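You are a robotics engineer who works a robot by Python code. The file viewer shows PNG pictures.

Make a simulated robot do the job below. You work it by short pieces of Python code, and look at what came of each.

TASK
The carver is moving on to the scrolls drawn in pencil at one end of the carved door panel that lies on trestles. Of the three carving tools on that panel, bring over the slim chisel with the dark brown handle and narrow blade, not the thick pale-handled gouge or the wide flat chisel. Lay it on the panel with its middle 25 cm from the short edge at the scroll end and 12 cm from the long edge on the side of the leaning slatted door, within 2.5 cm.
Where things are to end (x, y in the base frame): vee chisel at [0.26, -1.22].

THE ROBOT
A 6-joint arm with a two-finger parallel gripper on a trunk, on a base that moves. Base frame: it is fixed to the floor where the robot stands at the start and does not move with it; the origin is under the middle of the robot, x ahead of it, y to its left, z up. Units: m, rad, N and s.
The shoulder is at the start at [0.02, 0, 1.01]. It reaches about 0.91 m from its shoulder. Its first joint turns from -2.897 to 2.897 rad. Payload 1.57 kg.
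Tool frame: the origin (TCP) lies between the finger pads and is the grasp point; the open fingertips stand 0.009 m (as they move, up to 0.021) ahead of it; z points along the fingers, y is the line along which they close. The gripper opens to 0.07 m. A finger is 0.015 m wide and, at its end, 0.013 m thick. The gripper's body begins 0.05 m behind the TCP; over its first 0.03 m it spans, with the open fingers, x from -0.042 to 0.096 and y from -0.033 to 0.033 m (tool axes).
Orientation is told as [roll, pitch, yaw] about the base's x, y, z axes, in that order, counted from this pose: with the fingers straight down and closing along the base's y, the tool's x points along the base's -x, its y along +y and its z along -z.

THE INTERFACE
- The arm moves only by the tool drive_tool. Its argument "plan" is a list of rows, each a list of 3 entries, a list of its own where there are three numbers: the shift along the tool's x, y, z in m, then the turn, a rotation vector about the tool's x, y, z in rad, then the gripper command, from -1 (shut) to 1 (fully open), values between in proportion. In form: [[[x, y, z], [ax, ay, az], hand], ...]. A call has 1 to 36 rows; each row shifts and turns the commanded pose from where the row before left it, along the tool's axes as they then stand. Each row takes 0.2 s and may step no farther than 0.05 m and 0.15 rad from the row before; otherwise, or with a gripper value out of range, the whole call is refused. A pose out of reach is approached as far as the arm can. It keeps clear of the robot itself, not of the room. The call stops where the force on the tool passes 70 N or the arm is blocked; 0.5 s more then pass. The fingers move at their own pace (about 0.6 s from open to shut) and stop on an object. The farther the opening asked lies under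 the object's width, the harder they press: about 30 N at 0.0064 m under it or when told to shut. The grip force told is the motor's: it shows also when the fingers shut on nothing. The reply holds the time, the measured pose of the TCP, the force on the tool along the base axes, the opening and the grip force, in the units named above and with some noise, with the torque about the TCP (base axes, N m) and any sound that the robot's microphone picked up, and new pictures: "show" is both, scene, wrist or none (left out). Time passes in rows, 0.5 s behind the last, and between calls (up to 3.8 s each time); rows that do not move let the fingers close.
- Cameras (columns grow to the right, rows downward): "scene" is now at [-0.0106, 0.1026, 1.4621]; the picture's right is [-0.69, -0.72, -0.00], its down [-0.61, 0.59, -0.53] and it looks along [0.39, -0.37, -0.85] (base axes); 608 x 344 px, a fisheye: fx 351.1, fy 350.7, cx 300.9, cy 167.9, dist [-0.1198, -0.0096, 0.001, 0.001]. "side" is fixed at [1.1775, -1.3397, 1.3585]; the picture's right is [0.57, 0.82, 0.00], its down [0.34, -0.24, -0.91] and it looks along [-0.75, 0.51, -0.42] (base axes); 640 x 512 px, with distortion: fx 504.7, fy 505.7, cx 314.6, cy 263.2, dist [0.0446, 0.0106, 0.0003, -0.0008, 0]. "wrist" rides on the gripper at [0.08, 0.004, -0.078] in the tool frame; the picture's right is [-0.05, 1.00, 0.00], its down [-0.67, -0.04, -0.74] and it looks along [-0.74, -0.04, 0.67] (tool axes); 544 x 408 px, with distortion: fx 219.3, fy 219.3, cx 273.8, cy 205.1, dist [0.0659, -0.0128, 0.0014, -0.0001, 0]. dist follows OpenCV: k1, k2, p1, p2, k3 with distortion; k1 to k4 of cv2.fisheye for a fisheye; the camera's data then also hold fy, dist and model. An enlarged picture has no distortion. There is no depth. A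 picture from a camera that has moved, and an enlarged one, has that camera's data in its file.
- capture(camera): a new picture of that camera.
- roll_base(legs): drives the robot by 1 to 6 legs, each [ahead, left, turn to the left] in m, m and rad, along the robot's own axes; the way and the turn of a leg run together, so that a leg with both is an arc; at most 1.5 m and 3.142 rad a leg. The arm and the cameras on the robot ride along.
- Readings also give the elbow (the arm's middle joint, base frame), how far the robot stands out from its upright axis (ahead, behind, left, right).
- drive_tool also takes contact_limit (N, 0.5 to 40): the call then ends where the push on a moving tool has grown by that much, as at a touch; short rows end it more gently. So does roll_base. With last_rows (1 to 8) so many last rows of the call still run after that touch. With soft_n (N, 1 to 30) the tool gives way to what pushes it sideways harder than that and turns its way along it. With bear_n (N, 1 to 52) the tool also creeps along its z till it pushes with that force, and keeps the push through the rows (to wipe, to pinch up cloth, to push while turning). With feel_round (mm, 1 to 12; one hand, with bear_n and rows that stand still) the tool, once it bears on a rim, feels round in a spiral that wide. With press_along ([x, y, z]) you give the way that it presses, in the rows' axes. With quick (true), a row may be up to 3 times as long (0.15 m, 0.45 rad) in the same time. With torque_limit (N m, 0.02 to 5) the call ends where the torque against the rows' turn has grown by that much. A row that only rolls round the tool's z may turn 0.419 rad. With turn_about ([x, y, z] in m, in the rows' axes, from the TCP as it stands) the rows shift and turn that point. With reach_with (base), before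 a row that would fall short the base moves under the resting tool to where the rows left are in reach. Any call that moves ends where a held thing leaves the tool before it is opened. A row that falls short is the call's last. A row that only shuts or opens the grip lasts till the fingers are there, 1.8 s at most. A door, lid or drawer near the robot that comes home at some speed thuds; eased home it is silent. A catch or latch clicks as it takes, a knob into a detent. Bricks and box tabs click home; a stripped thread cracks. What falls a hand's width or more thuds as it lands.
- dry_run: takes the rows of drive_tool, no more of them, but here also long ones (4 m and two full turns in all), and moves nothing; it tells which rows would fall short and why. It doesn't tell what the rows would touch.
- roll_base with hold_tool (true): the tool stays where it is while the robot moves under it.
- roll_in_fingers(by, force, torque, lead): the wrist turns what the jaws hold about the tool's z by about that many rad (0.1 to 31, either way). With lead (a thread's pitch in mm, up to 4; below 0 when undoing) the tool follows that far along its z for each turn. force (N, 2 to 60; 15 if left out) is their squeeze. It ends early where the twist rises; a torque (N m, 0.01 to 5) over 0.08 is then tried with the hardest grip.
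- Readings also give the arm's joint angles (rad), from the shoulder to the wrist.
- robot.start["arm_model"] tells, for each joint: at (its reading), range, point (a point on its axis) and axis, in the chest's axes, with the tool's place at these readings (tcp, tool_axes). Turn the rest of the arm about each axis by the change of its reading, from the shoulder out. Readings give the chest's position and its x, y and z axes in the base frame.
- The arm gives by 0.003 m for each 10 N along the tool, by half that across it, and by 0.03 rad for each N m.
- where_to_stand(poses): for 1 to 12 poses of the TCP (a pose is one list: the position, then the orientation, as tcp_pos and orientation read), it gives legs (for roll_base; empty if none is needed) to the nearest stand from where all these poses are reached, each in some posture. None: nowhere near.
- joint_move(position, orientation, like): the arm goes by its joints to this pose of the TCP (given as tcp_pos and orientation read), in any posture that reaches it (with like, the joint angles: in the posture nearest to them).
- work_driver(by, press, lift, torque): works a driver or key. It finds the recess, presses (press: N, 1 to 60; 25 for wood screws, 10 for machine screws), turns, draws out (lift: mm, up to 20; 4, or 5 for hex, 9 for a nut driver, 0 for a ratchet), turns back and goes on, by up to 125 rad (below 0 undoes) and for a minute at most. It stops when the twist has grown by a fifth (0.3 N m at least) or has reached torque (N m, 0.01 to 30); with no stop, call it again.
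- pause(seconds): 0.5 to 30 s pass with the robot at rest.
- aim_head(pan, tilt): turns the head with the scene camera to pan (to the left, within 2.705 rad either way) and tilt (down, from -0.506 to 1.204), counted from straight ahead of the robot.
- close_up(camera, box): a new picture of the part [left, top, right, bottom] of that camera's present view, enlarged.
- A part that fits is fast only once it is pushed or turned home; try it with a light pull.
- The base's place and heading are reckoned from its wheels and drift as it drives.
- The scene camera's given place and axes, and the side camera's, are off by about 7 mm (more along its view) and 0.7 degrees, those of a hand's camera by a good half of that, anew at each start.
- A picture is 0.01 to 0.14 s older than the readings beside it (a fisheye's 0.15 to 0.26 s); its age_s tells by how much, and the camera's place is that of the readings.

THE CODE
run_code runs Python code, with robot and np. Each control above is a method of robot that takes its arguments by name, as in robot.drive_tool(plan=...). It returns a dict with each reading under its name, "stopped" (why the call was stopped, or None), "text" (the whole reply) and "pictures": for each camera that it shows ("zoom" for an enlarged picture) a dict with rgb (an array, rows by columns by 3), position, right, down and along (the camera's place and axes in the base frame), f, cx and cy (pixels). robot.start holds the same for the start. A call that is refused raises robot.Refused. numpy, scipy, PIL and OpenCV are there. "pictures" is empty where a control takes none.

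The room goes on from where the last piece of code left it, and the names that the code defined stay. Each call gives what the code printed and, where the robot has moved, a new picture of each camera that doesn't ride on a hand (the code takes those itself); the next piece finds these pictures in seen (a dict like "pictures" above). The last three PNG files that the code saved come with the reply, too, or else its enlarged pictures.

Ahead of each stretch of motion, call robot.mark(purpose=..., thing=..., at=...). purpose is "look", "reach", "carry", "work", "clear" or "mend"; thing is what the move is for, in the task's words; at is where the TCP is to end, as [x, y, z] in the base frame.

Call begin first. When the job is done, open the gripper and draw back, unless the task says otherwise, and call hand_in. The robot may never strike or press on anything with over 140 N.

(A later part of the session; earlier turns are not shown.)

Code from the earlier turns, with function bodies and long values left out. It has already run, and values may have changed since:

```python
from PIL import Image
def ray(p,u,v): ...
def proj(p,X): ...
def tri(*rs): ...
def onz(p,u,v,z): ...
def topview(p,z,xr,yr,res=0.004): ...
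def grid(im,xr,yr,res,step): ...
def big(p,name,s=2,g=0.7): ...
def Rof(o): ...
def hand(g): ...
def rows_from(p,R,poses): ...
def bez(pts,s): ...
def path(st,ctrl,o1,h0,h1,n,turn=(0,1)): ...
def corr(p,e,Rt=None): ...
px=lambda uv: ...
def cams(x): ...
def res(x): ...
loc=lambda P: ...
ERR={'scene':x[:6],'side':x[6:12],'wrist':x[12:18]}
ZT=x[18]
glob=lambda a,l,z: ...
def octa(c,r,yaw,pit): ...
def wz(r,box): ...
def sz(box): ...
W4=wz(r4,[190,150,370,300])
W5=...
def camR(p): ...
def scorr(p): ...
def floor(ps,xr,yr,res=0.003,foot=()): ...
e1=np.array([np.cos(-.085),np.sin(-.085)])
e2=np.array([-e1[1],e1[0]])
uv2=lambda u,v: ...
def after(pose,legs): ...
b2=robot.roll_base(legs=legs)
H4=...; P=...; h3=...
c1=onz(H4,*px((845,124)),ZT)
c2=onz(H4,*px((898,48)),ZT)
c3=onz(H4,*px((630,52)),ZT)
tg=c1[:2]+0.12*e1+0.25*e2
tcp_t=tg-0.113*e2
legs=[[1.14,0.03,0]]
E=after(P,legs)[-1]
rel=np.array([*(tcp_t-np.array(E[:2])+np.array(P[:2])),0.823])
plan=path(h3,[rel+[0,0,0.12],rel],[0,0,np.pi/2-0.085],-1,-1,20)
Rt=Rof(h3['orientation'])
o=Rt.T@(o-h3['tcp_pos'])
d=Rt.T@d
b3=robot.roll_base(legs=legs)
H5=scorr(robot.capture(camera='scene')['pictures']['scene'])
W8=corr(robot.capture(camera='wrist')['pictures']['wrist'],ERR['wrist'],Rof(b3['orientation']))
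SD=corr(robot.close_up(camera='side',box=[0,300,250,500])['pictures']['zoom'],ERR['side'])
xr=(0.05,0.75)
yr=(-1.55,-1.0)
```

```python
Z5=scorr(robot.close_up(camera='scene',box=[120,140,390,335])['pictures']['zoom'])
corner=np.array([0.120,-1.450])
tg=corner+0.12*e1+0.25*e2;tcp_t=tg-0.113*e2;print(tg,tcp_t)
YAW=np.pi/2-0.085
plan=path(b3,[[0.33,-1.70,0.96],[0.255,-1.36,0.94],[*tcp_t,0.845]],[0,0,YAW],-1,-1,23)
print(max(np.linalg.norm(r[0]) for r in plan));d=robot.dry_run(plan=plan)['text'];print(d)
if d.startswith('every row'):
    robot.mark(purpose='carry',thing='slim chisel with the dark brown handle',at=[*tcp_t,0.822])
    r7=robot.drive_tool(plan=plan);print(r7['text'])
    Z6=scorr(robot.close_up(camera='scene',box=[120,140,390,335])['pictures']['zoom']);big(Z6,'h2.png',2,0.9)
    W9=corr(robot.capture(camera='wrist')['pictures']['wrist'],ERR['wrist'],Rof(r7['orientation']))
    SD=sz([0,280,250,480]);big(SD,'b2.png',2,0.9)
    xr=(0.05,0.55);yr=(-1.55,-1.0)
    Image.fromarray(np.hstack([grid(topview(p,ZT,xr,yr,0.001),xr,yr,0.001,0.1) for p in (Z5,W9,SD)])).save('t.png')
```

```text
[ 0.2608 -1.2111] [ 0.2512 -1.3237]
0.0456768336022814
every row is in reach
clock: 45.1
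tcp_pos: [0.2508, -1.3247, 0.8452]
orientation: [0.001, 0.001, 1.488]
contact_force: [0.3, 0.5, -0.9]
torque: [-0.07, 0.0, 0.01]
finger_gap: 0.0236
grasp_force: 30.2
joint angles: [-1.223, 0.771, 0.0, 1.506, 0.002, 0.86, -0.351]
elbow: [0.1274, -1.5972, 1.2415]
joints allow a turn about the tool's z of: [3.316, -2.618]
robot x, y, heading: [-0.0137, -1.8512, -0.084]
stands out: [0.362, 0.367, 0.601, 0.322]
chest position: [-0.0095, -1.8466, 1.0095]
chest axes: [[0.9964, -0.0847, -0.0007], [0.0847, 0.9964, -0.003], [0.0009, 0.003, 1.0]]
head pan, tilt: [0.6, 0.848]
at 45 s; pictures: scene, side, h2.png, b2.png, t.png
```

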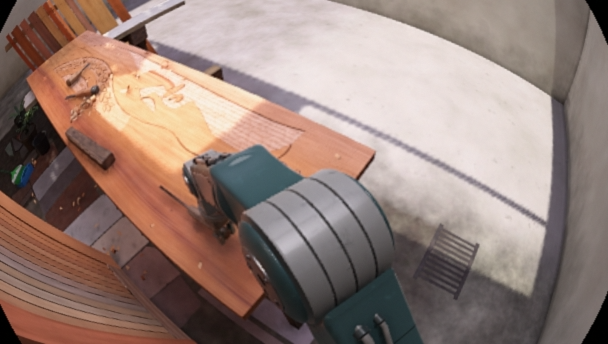

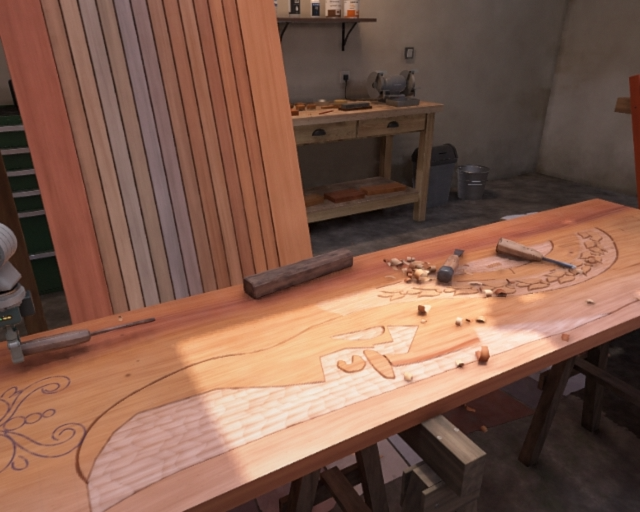

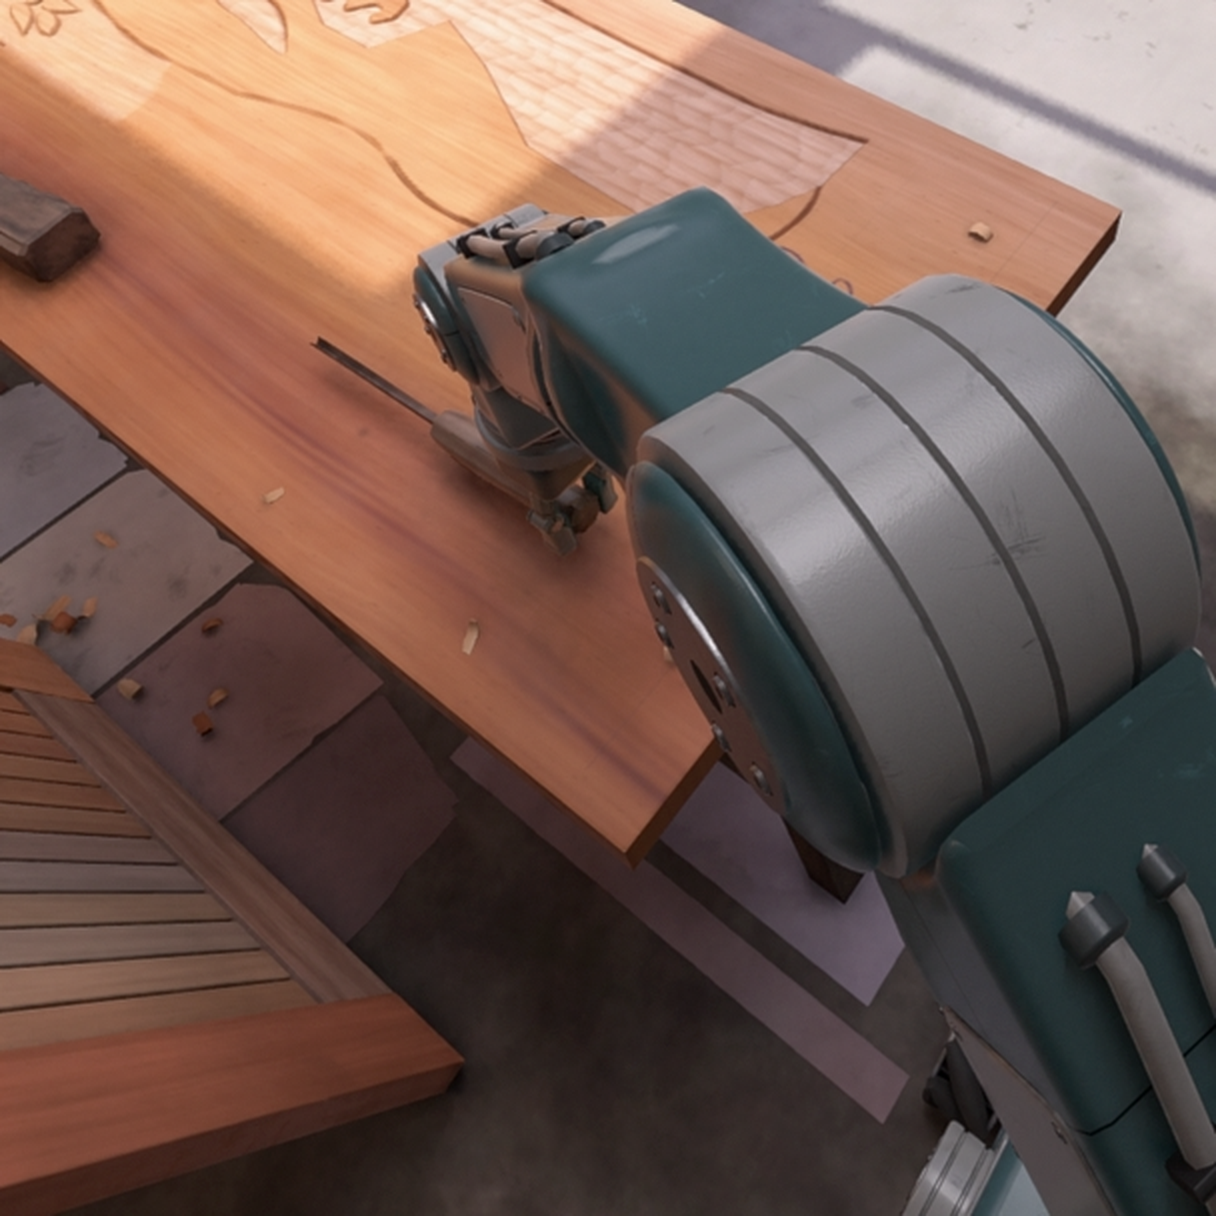

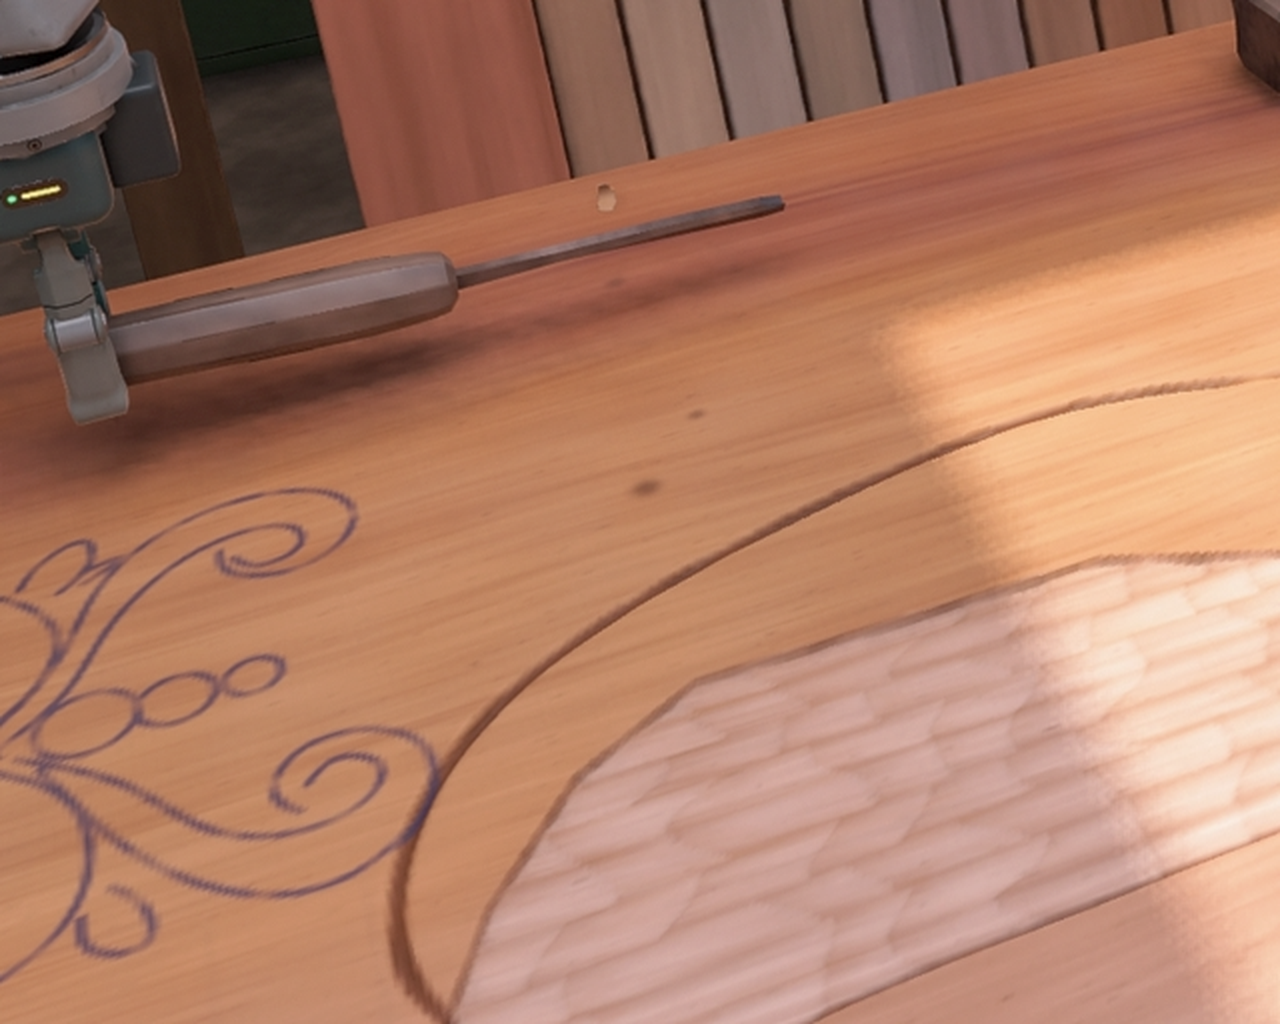

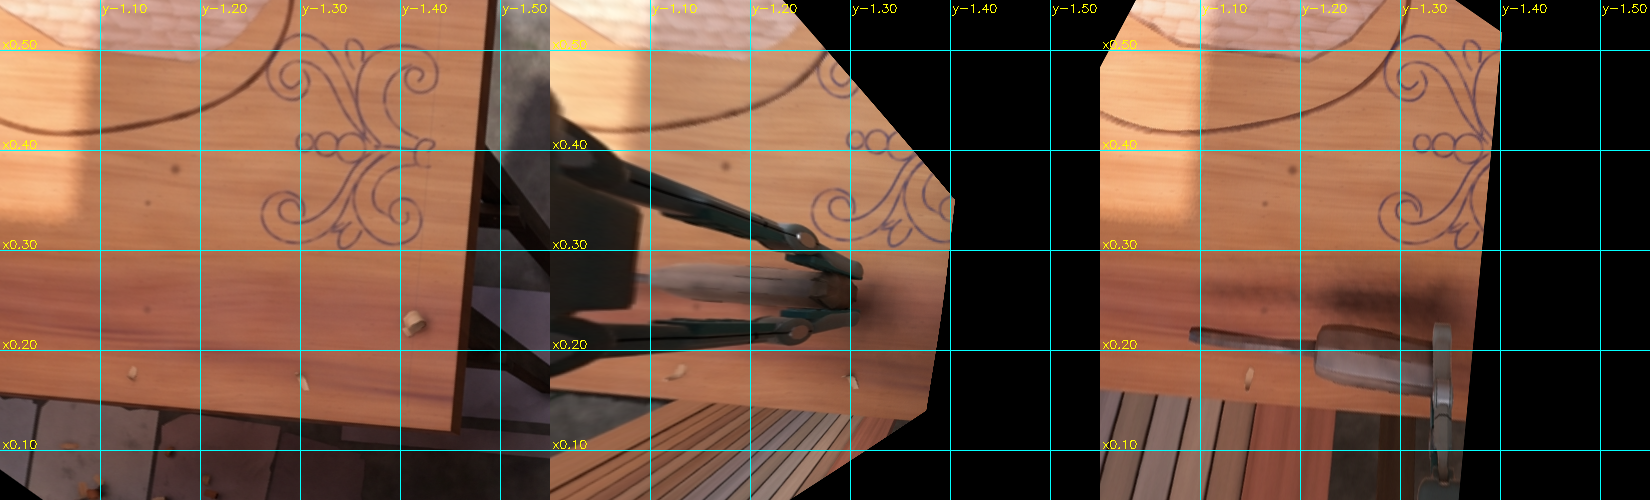

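```python
dn=np.array([0.2525,-1.321,0.8205])
r8=robot.drive_tool(plan=path(r7,[dn+[0,0,0.012],dn],[0,0,YAW],-1,-1,7),contact_limit=2.5)
print(r8['text'])
SD=sz([0,300,180,400]);big(SD,'b2.png',2,0.9)
W10=wz(r8,[190,150,370,300])
Image.fromarray(np.hstack([(255*(w['rgb']/255.)**0.7).astype(np.uint8) for w in (W4,W10)])).save('w2.png')
```

```text
clock: 47.2
tcp_pos: [0.2518, -1.321, 0.8212]
orientation: [0.001, 0.002, 1.488]
contact_force: [0.4, 0.9, -1.4]
torque: [-0.11, 0.01, -0.03]
finger_gap: 0.0236
grasp_force: 30.3
joint angles: [-1.225, 0.817, 0.0, 1.496, 0.002, 0.827, -0.351]
elbow: [0.1287, -1.5879, 1.2351]
joints allow a turn about the tool's z of: [3.316, -2.618]
robot x, y, heading: [-0.0137, -1.8512, -0.084]
stands out: [0.362, 0.367, 0.605, 0.322]
chest position: [-0.0095, -1.8466, 1.0095]
chest axes: [[0.9964, -0.0847, -0.0007], [0.0847, 0.9964, -0.003], [0.0009, 0.003, 1.0]]
head pan, tilt: [0.6, 0.848]
stopped in row 7: the force on the tool changed by as much as was asked; the commanded pose now lies on the row's line, as far along as the tool got
at 47 s; pictures: scene, side, b2.png, w2.png
```

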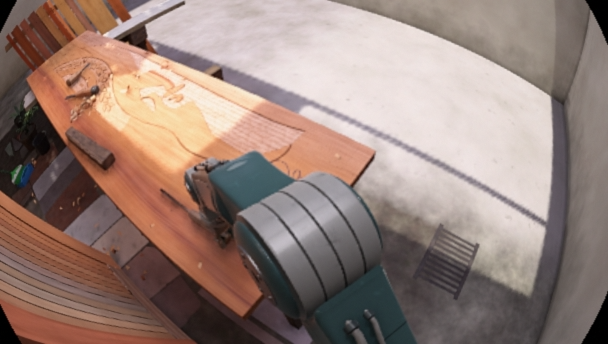

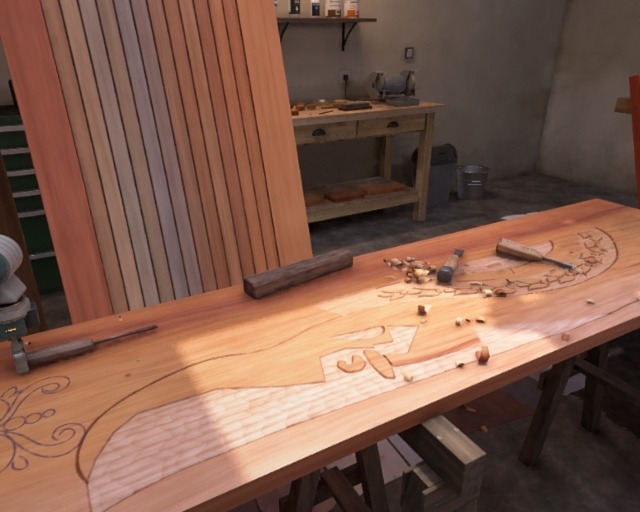

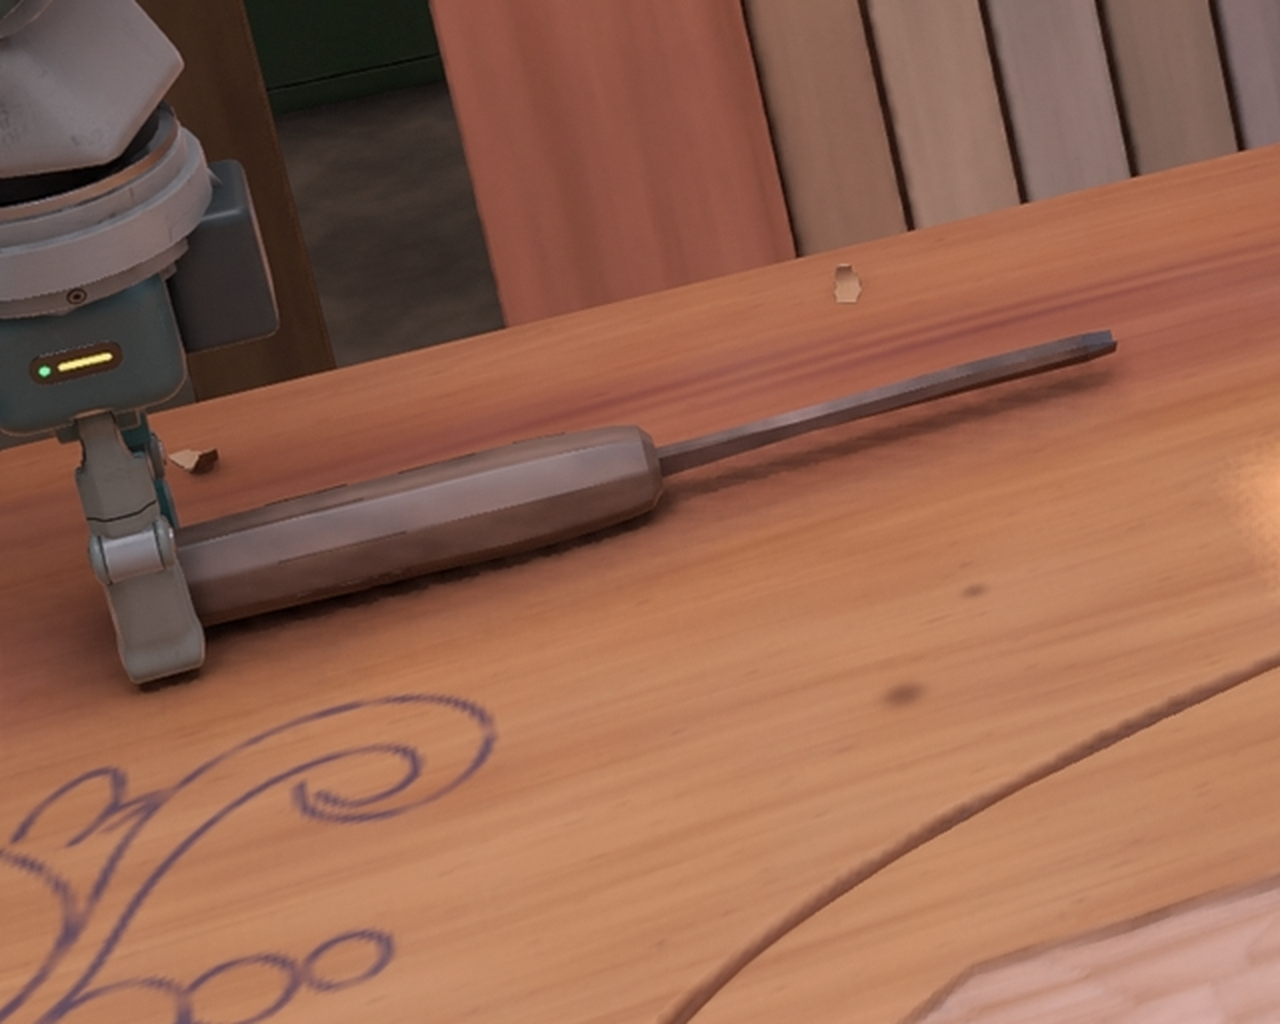

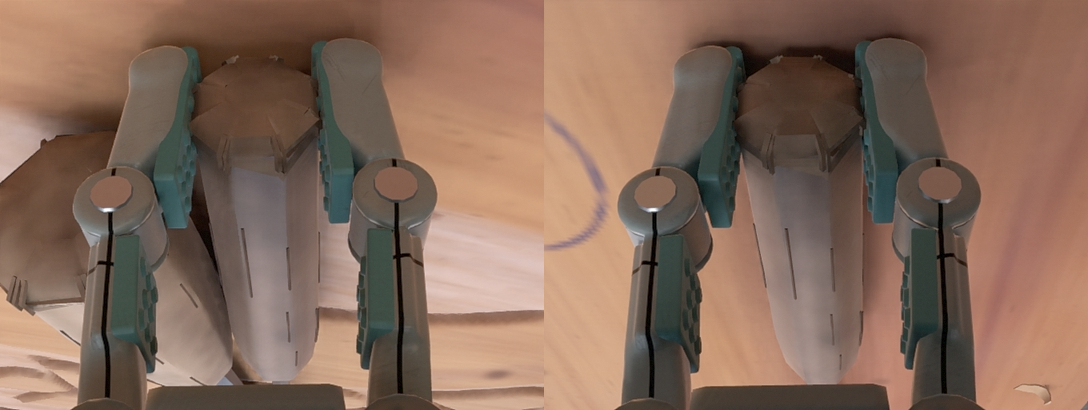

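```python
end=np.array([0.27,-1.50,0.96])
robot.mark(purpose='clear',thing='slim chisel with the dark brown handle',at=end.tolist())
p8=np.array(r8['tcp_pos'])
plan=[[[0,0,0],[0,0,0],hand(0.042)]]+path(r8,[p8+[0,-0.02,0.10],end],[0,0,YAW],hand(0.042),1,9)
r9=robot.drive_tool(plan=plan);print(r9['text'])
Z7=scorr(robot.close_up(camera='scene',box=[120,140,390,335])['pictures']['zoom']);big(Z7,'h2.png',2,0.9)
SD=sz([0,300,180,400]);big(SD,'b2.png',2,0.9)
SE=sz([370,215,620,320]);big(SE,'b3.png',1,0.9)
```

```text
clock: 50.0
tcp_pos: [0.2694, -1.4991, 0.9617]
orientation: [-0.001, -0.002, 1.482]
contact_force: [-0.1, 0.8, -0.4]
torque: [-0.01, 0.01, 0.02]
finger_gap: 0.0698
grasp_force: 0.1
joint angles: [-1.016, 0.267, 0.0, 1.981, 0.003, 0.888, -0.553]
elbow: [0.088, -1.7423, 1.3486]
joints allow a turn about the tool's z of: [3.491, -2.443]
robot x, y, heading: [-0.0137, -1.8512, -0.084]
stands out: [0.363, 0.368, 0.431, 0.322]
chest position: [-0.0099, -1.8472, 1.0077]
chest axes: [[0.9964, -0.0847, -0.0006], [0.0847, 0.9964, -0.002], [0.0008, 0.0019, 1.0]]
head pan, tilt: [0.6, 0.848]
at 50 s; pictures: scene, side, h2.png, b2.png, b3.png
```

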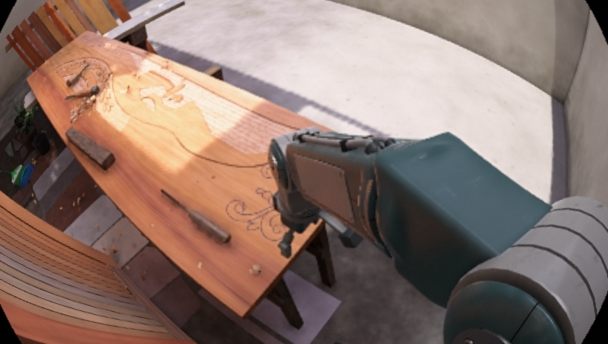

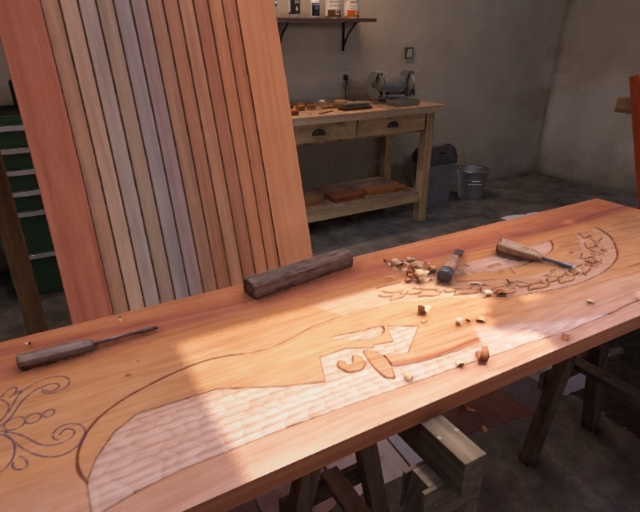

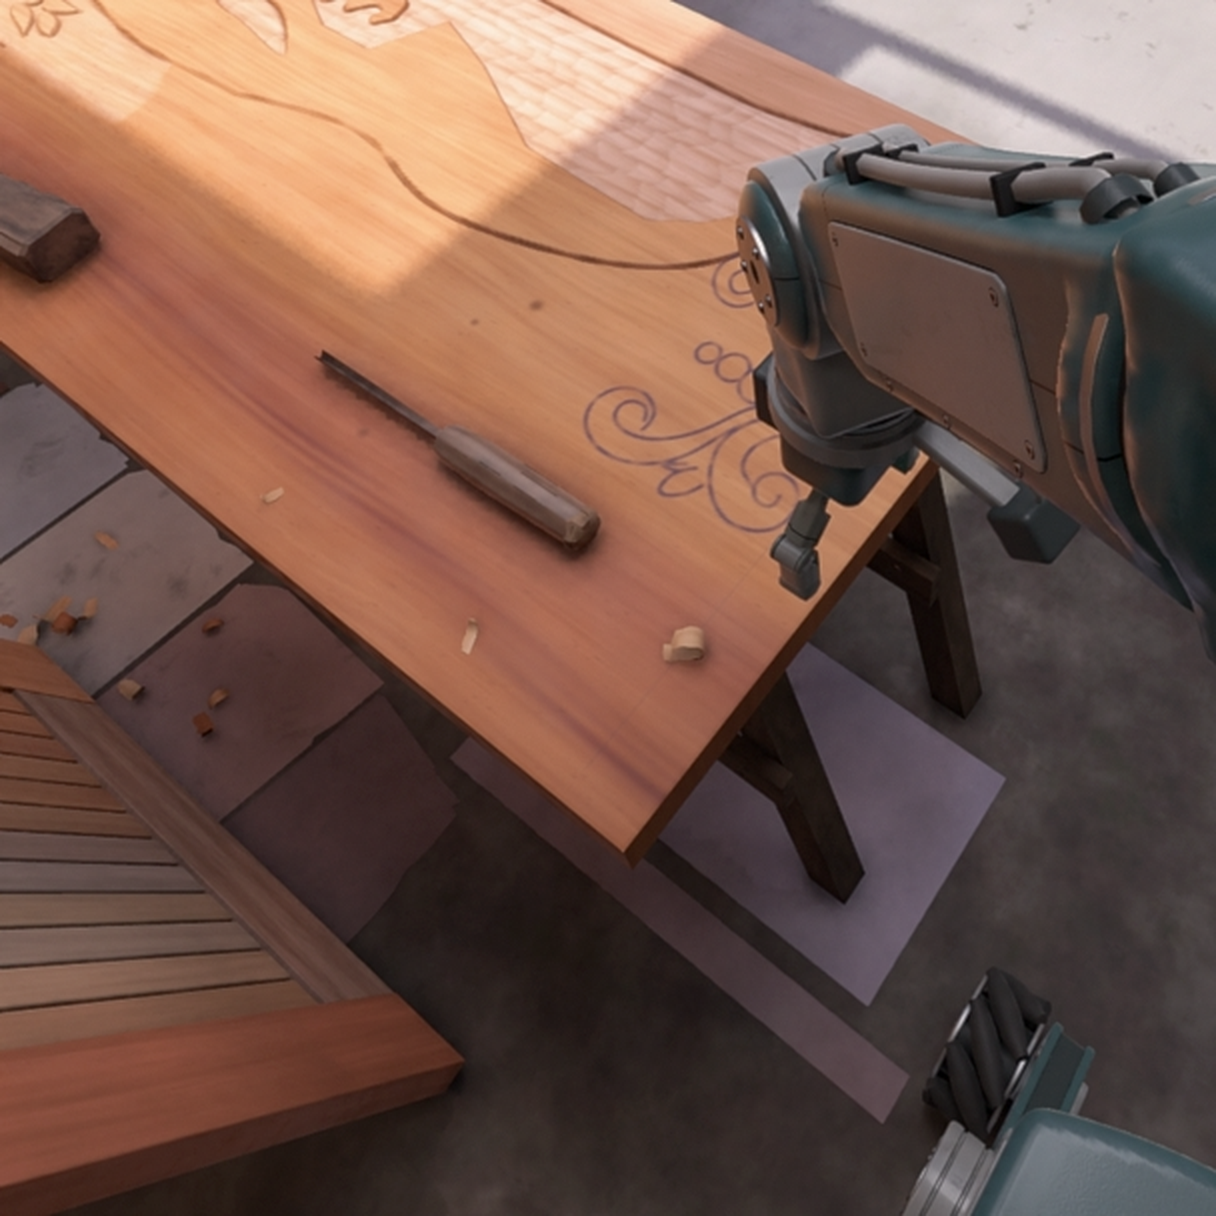

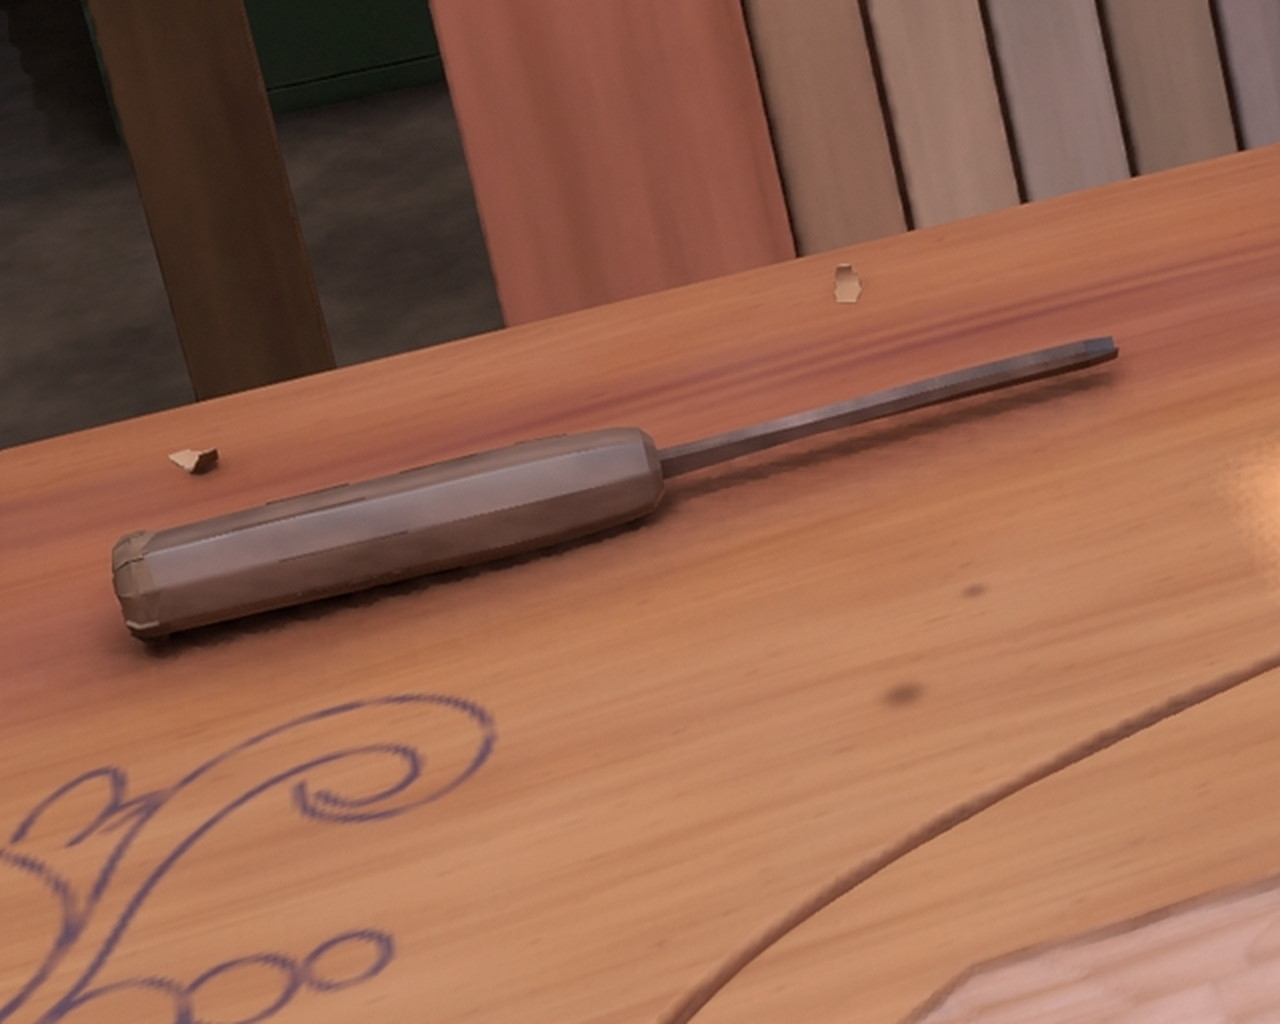

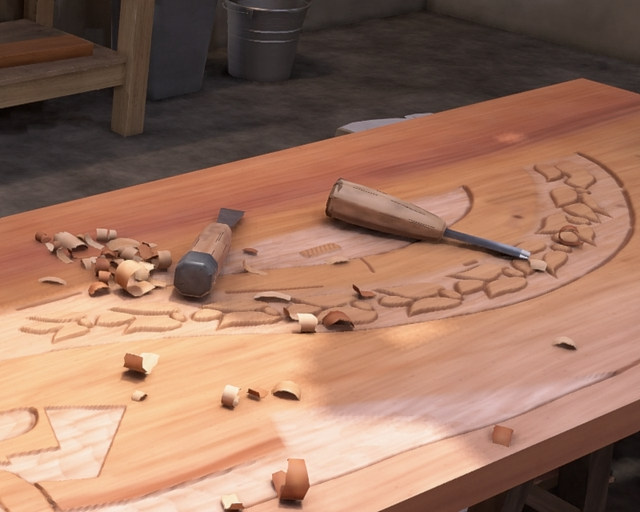

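```python
m=(onz(Z7,*px((319,354)),ZT+0.011)+onz(Z7,*px((587,533)),ZT+0.0155))/2
c=onz(Z7,*px((625,852)),ZT);L=onz(Z7,*px((2,342)),ZT)-c;Sx=onz(Z7,*px((926,461)),ZT)-c
dist=lambda d:abs(np.cross(d/np.linalg.norm(d),m-c)[2])
print('from short edge',dist(Sx),'from long edge',dist(L),m)
print('side camera',(onz(SD,*px((1117,347)),ZT+0.011)+onz(SD,*px((118,590)),ZT+0.0155))/2)
```

```text
from short edge 0.25647561082901676 from long edge 0.11778282963102615 [ 0.2597 -1.2056  0.8143]
side camera [ 0.2588 -1.2222  0.8143]
at 50 s; pictures: none, as the robot has not moved
```

Request:
hand_in()

```text
Handed in.
```

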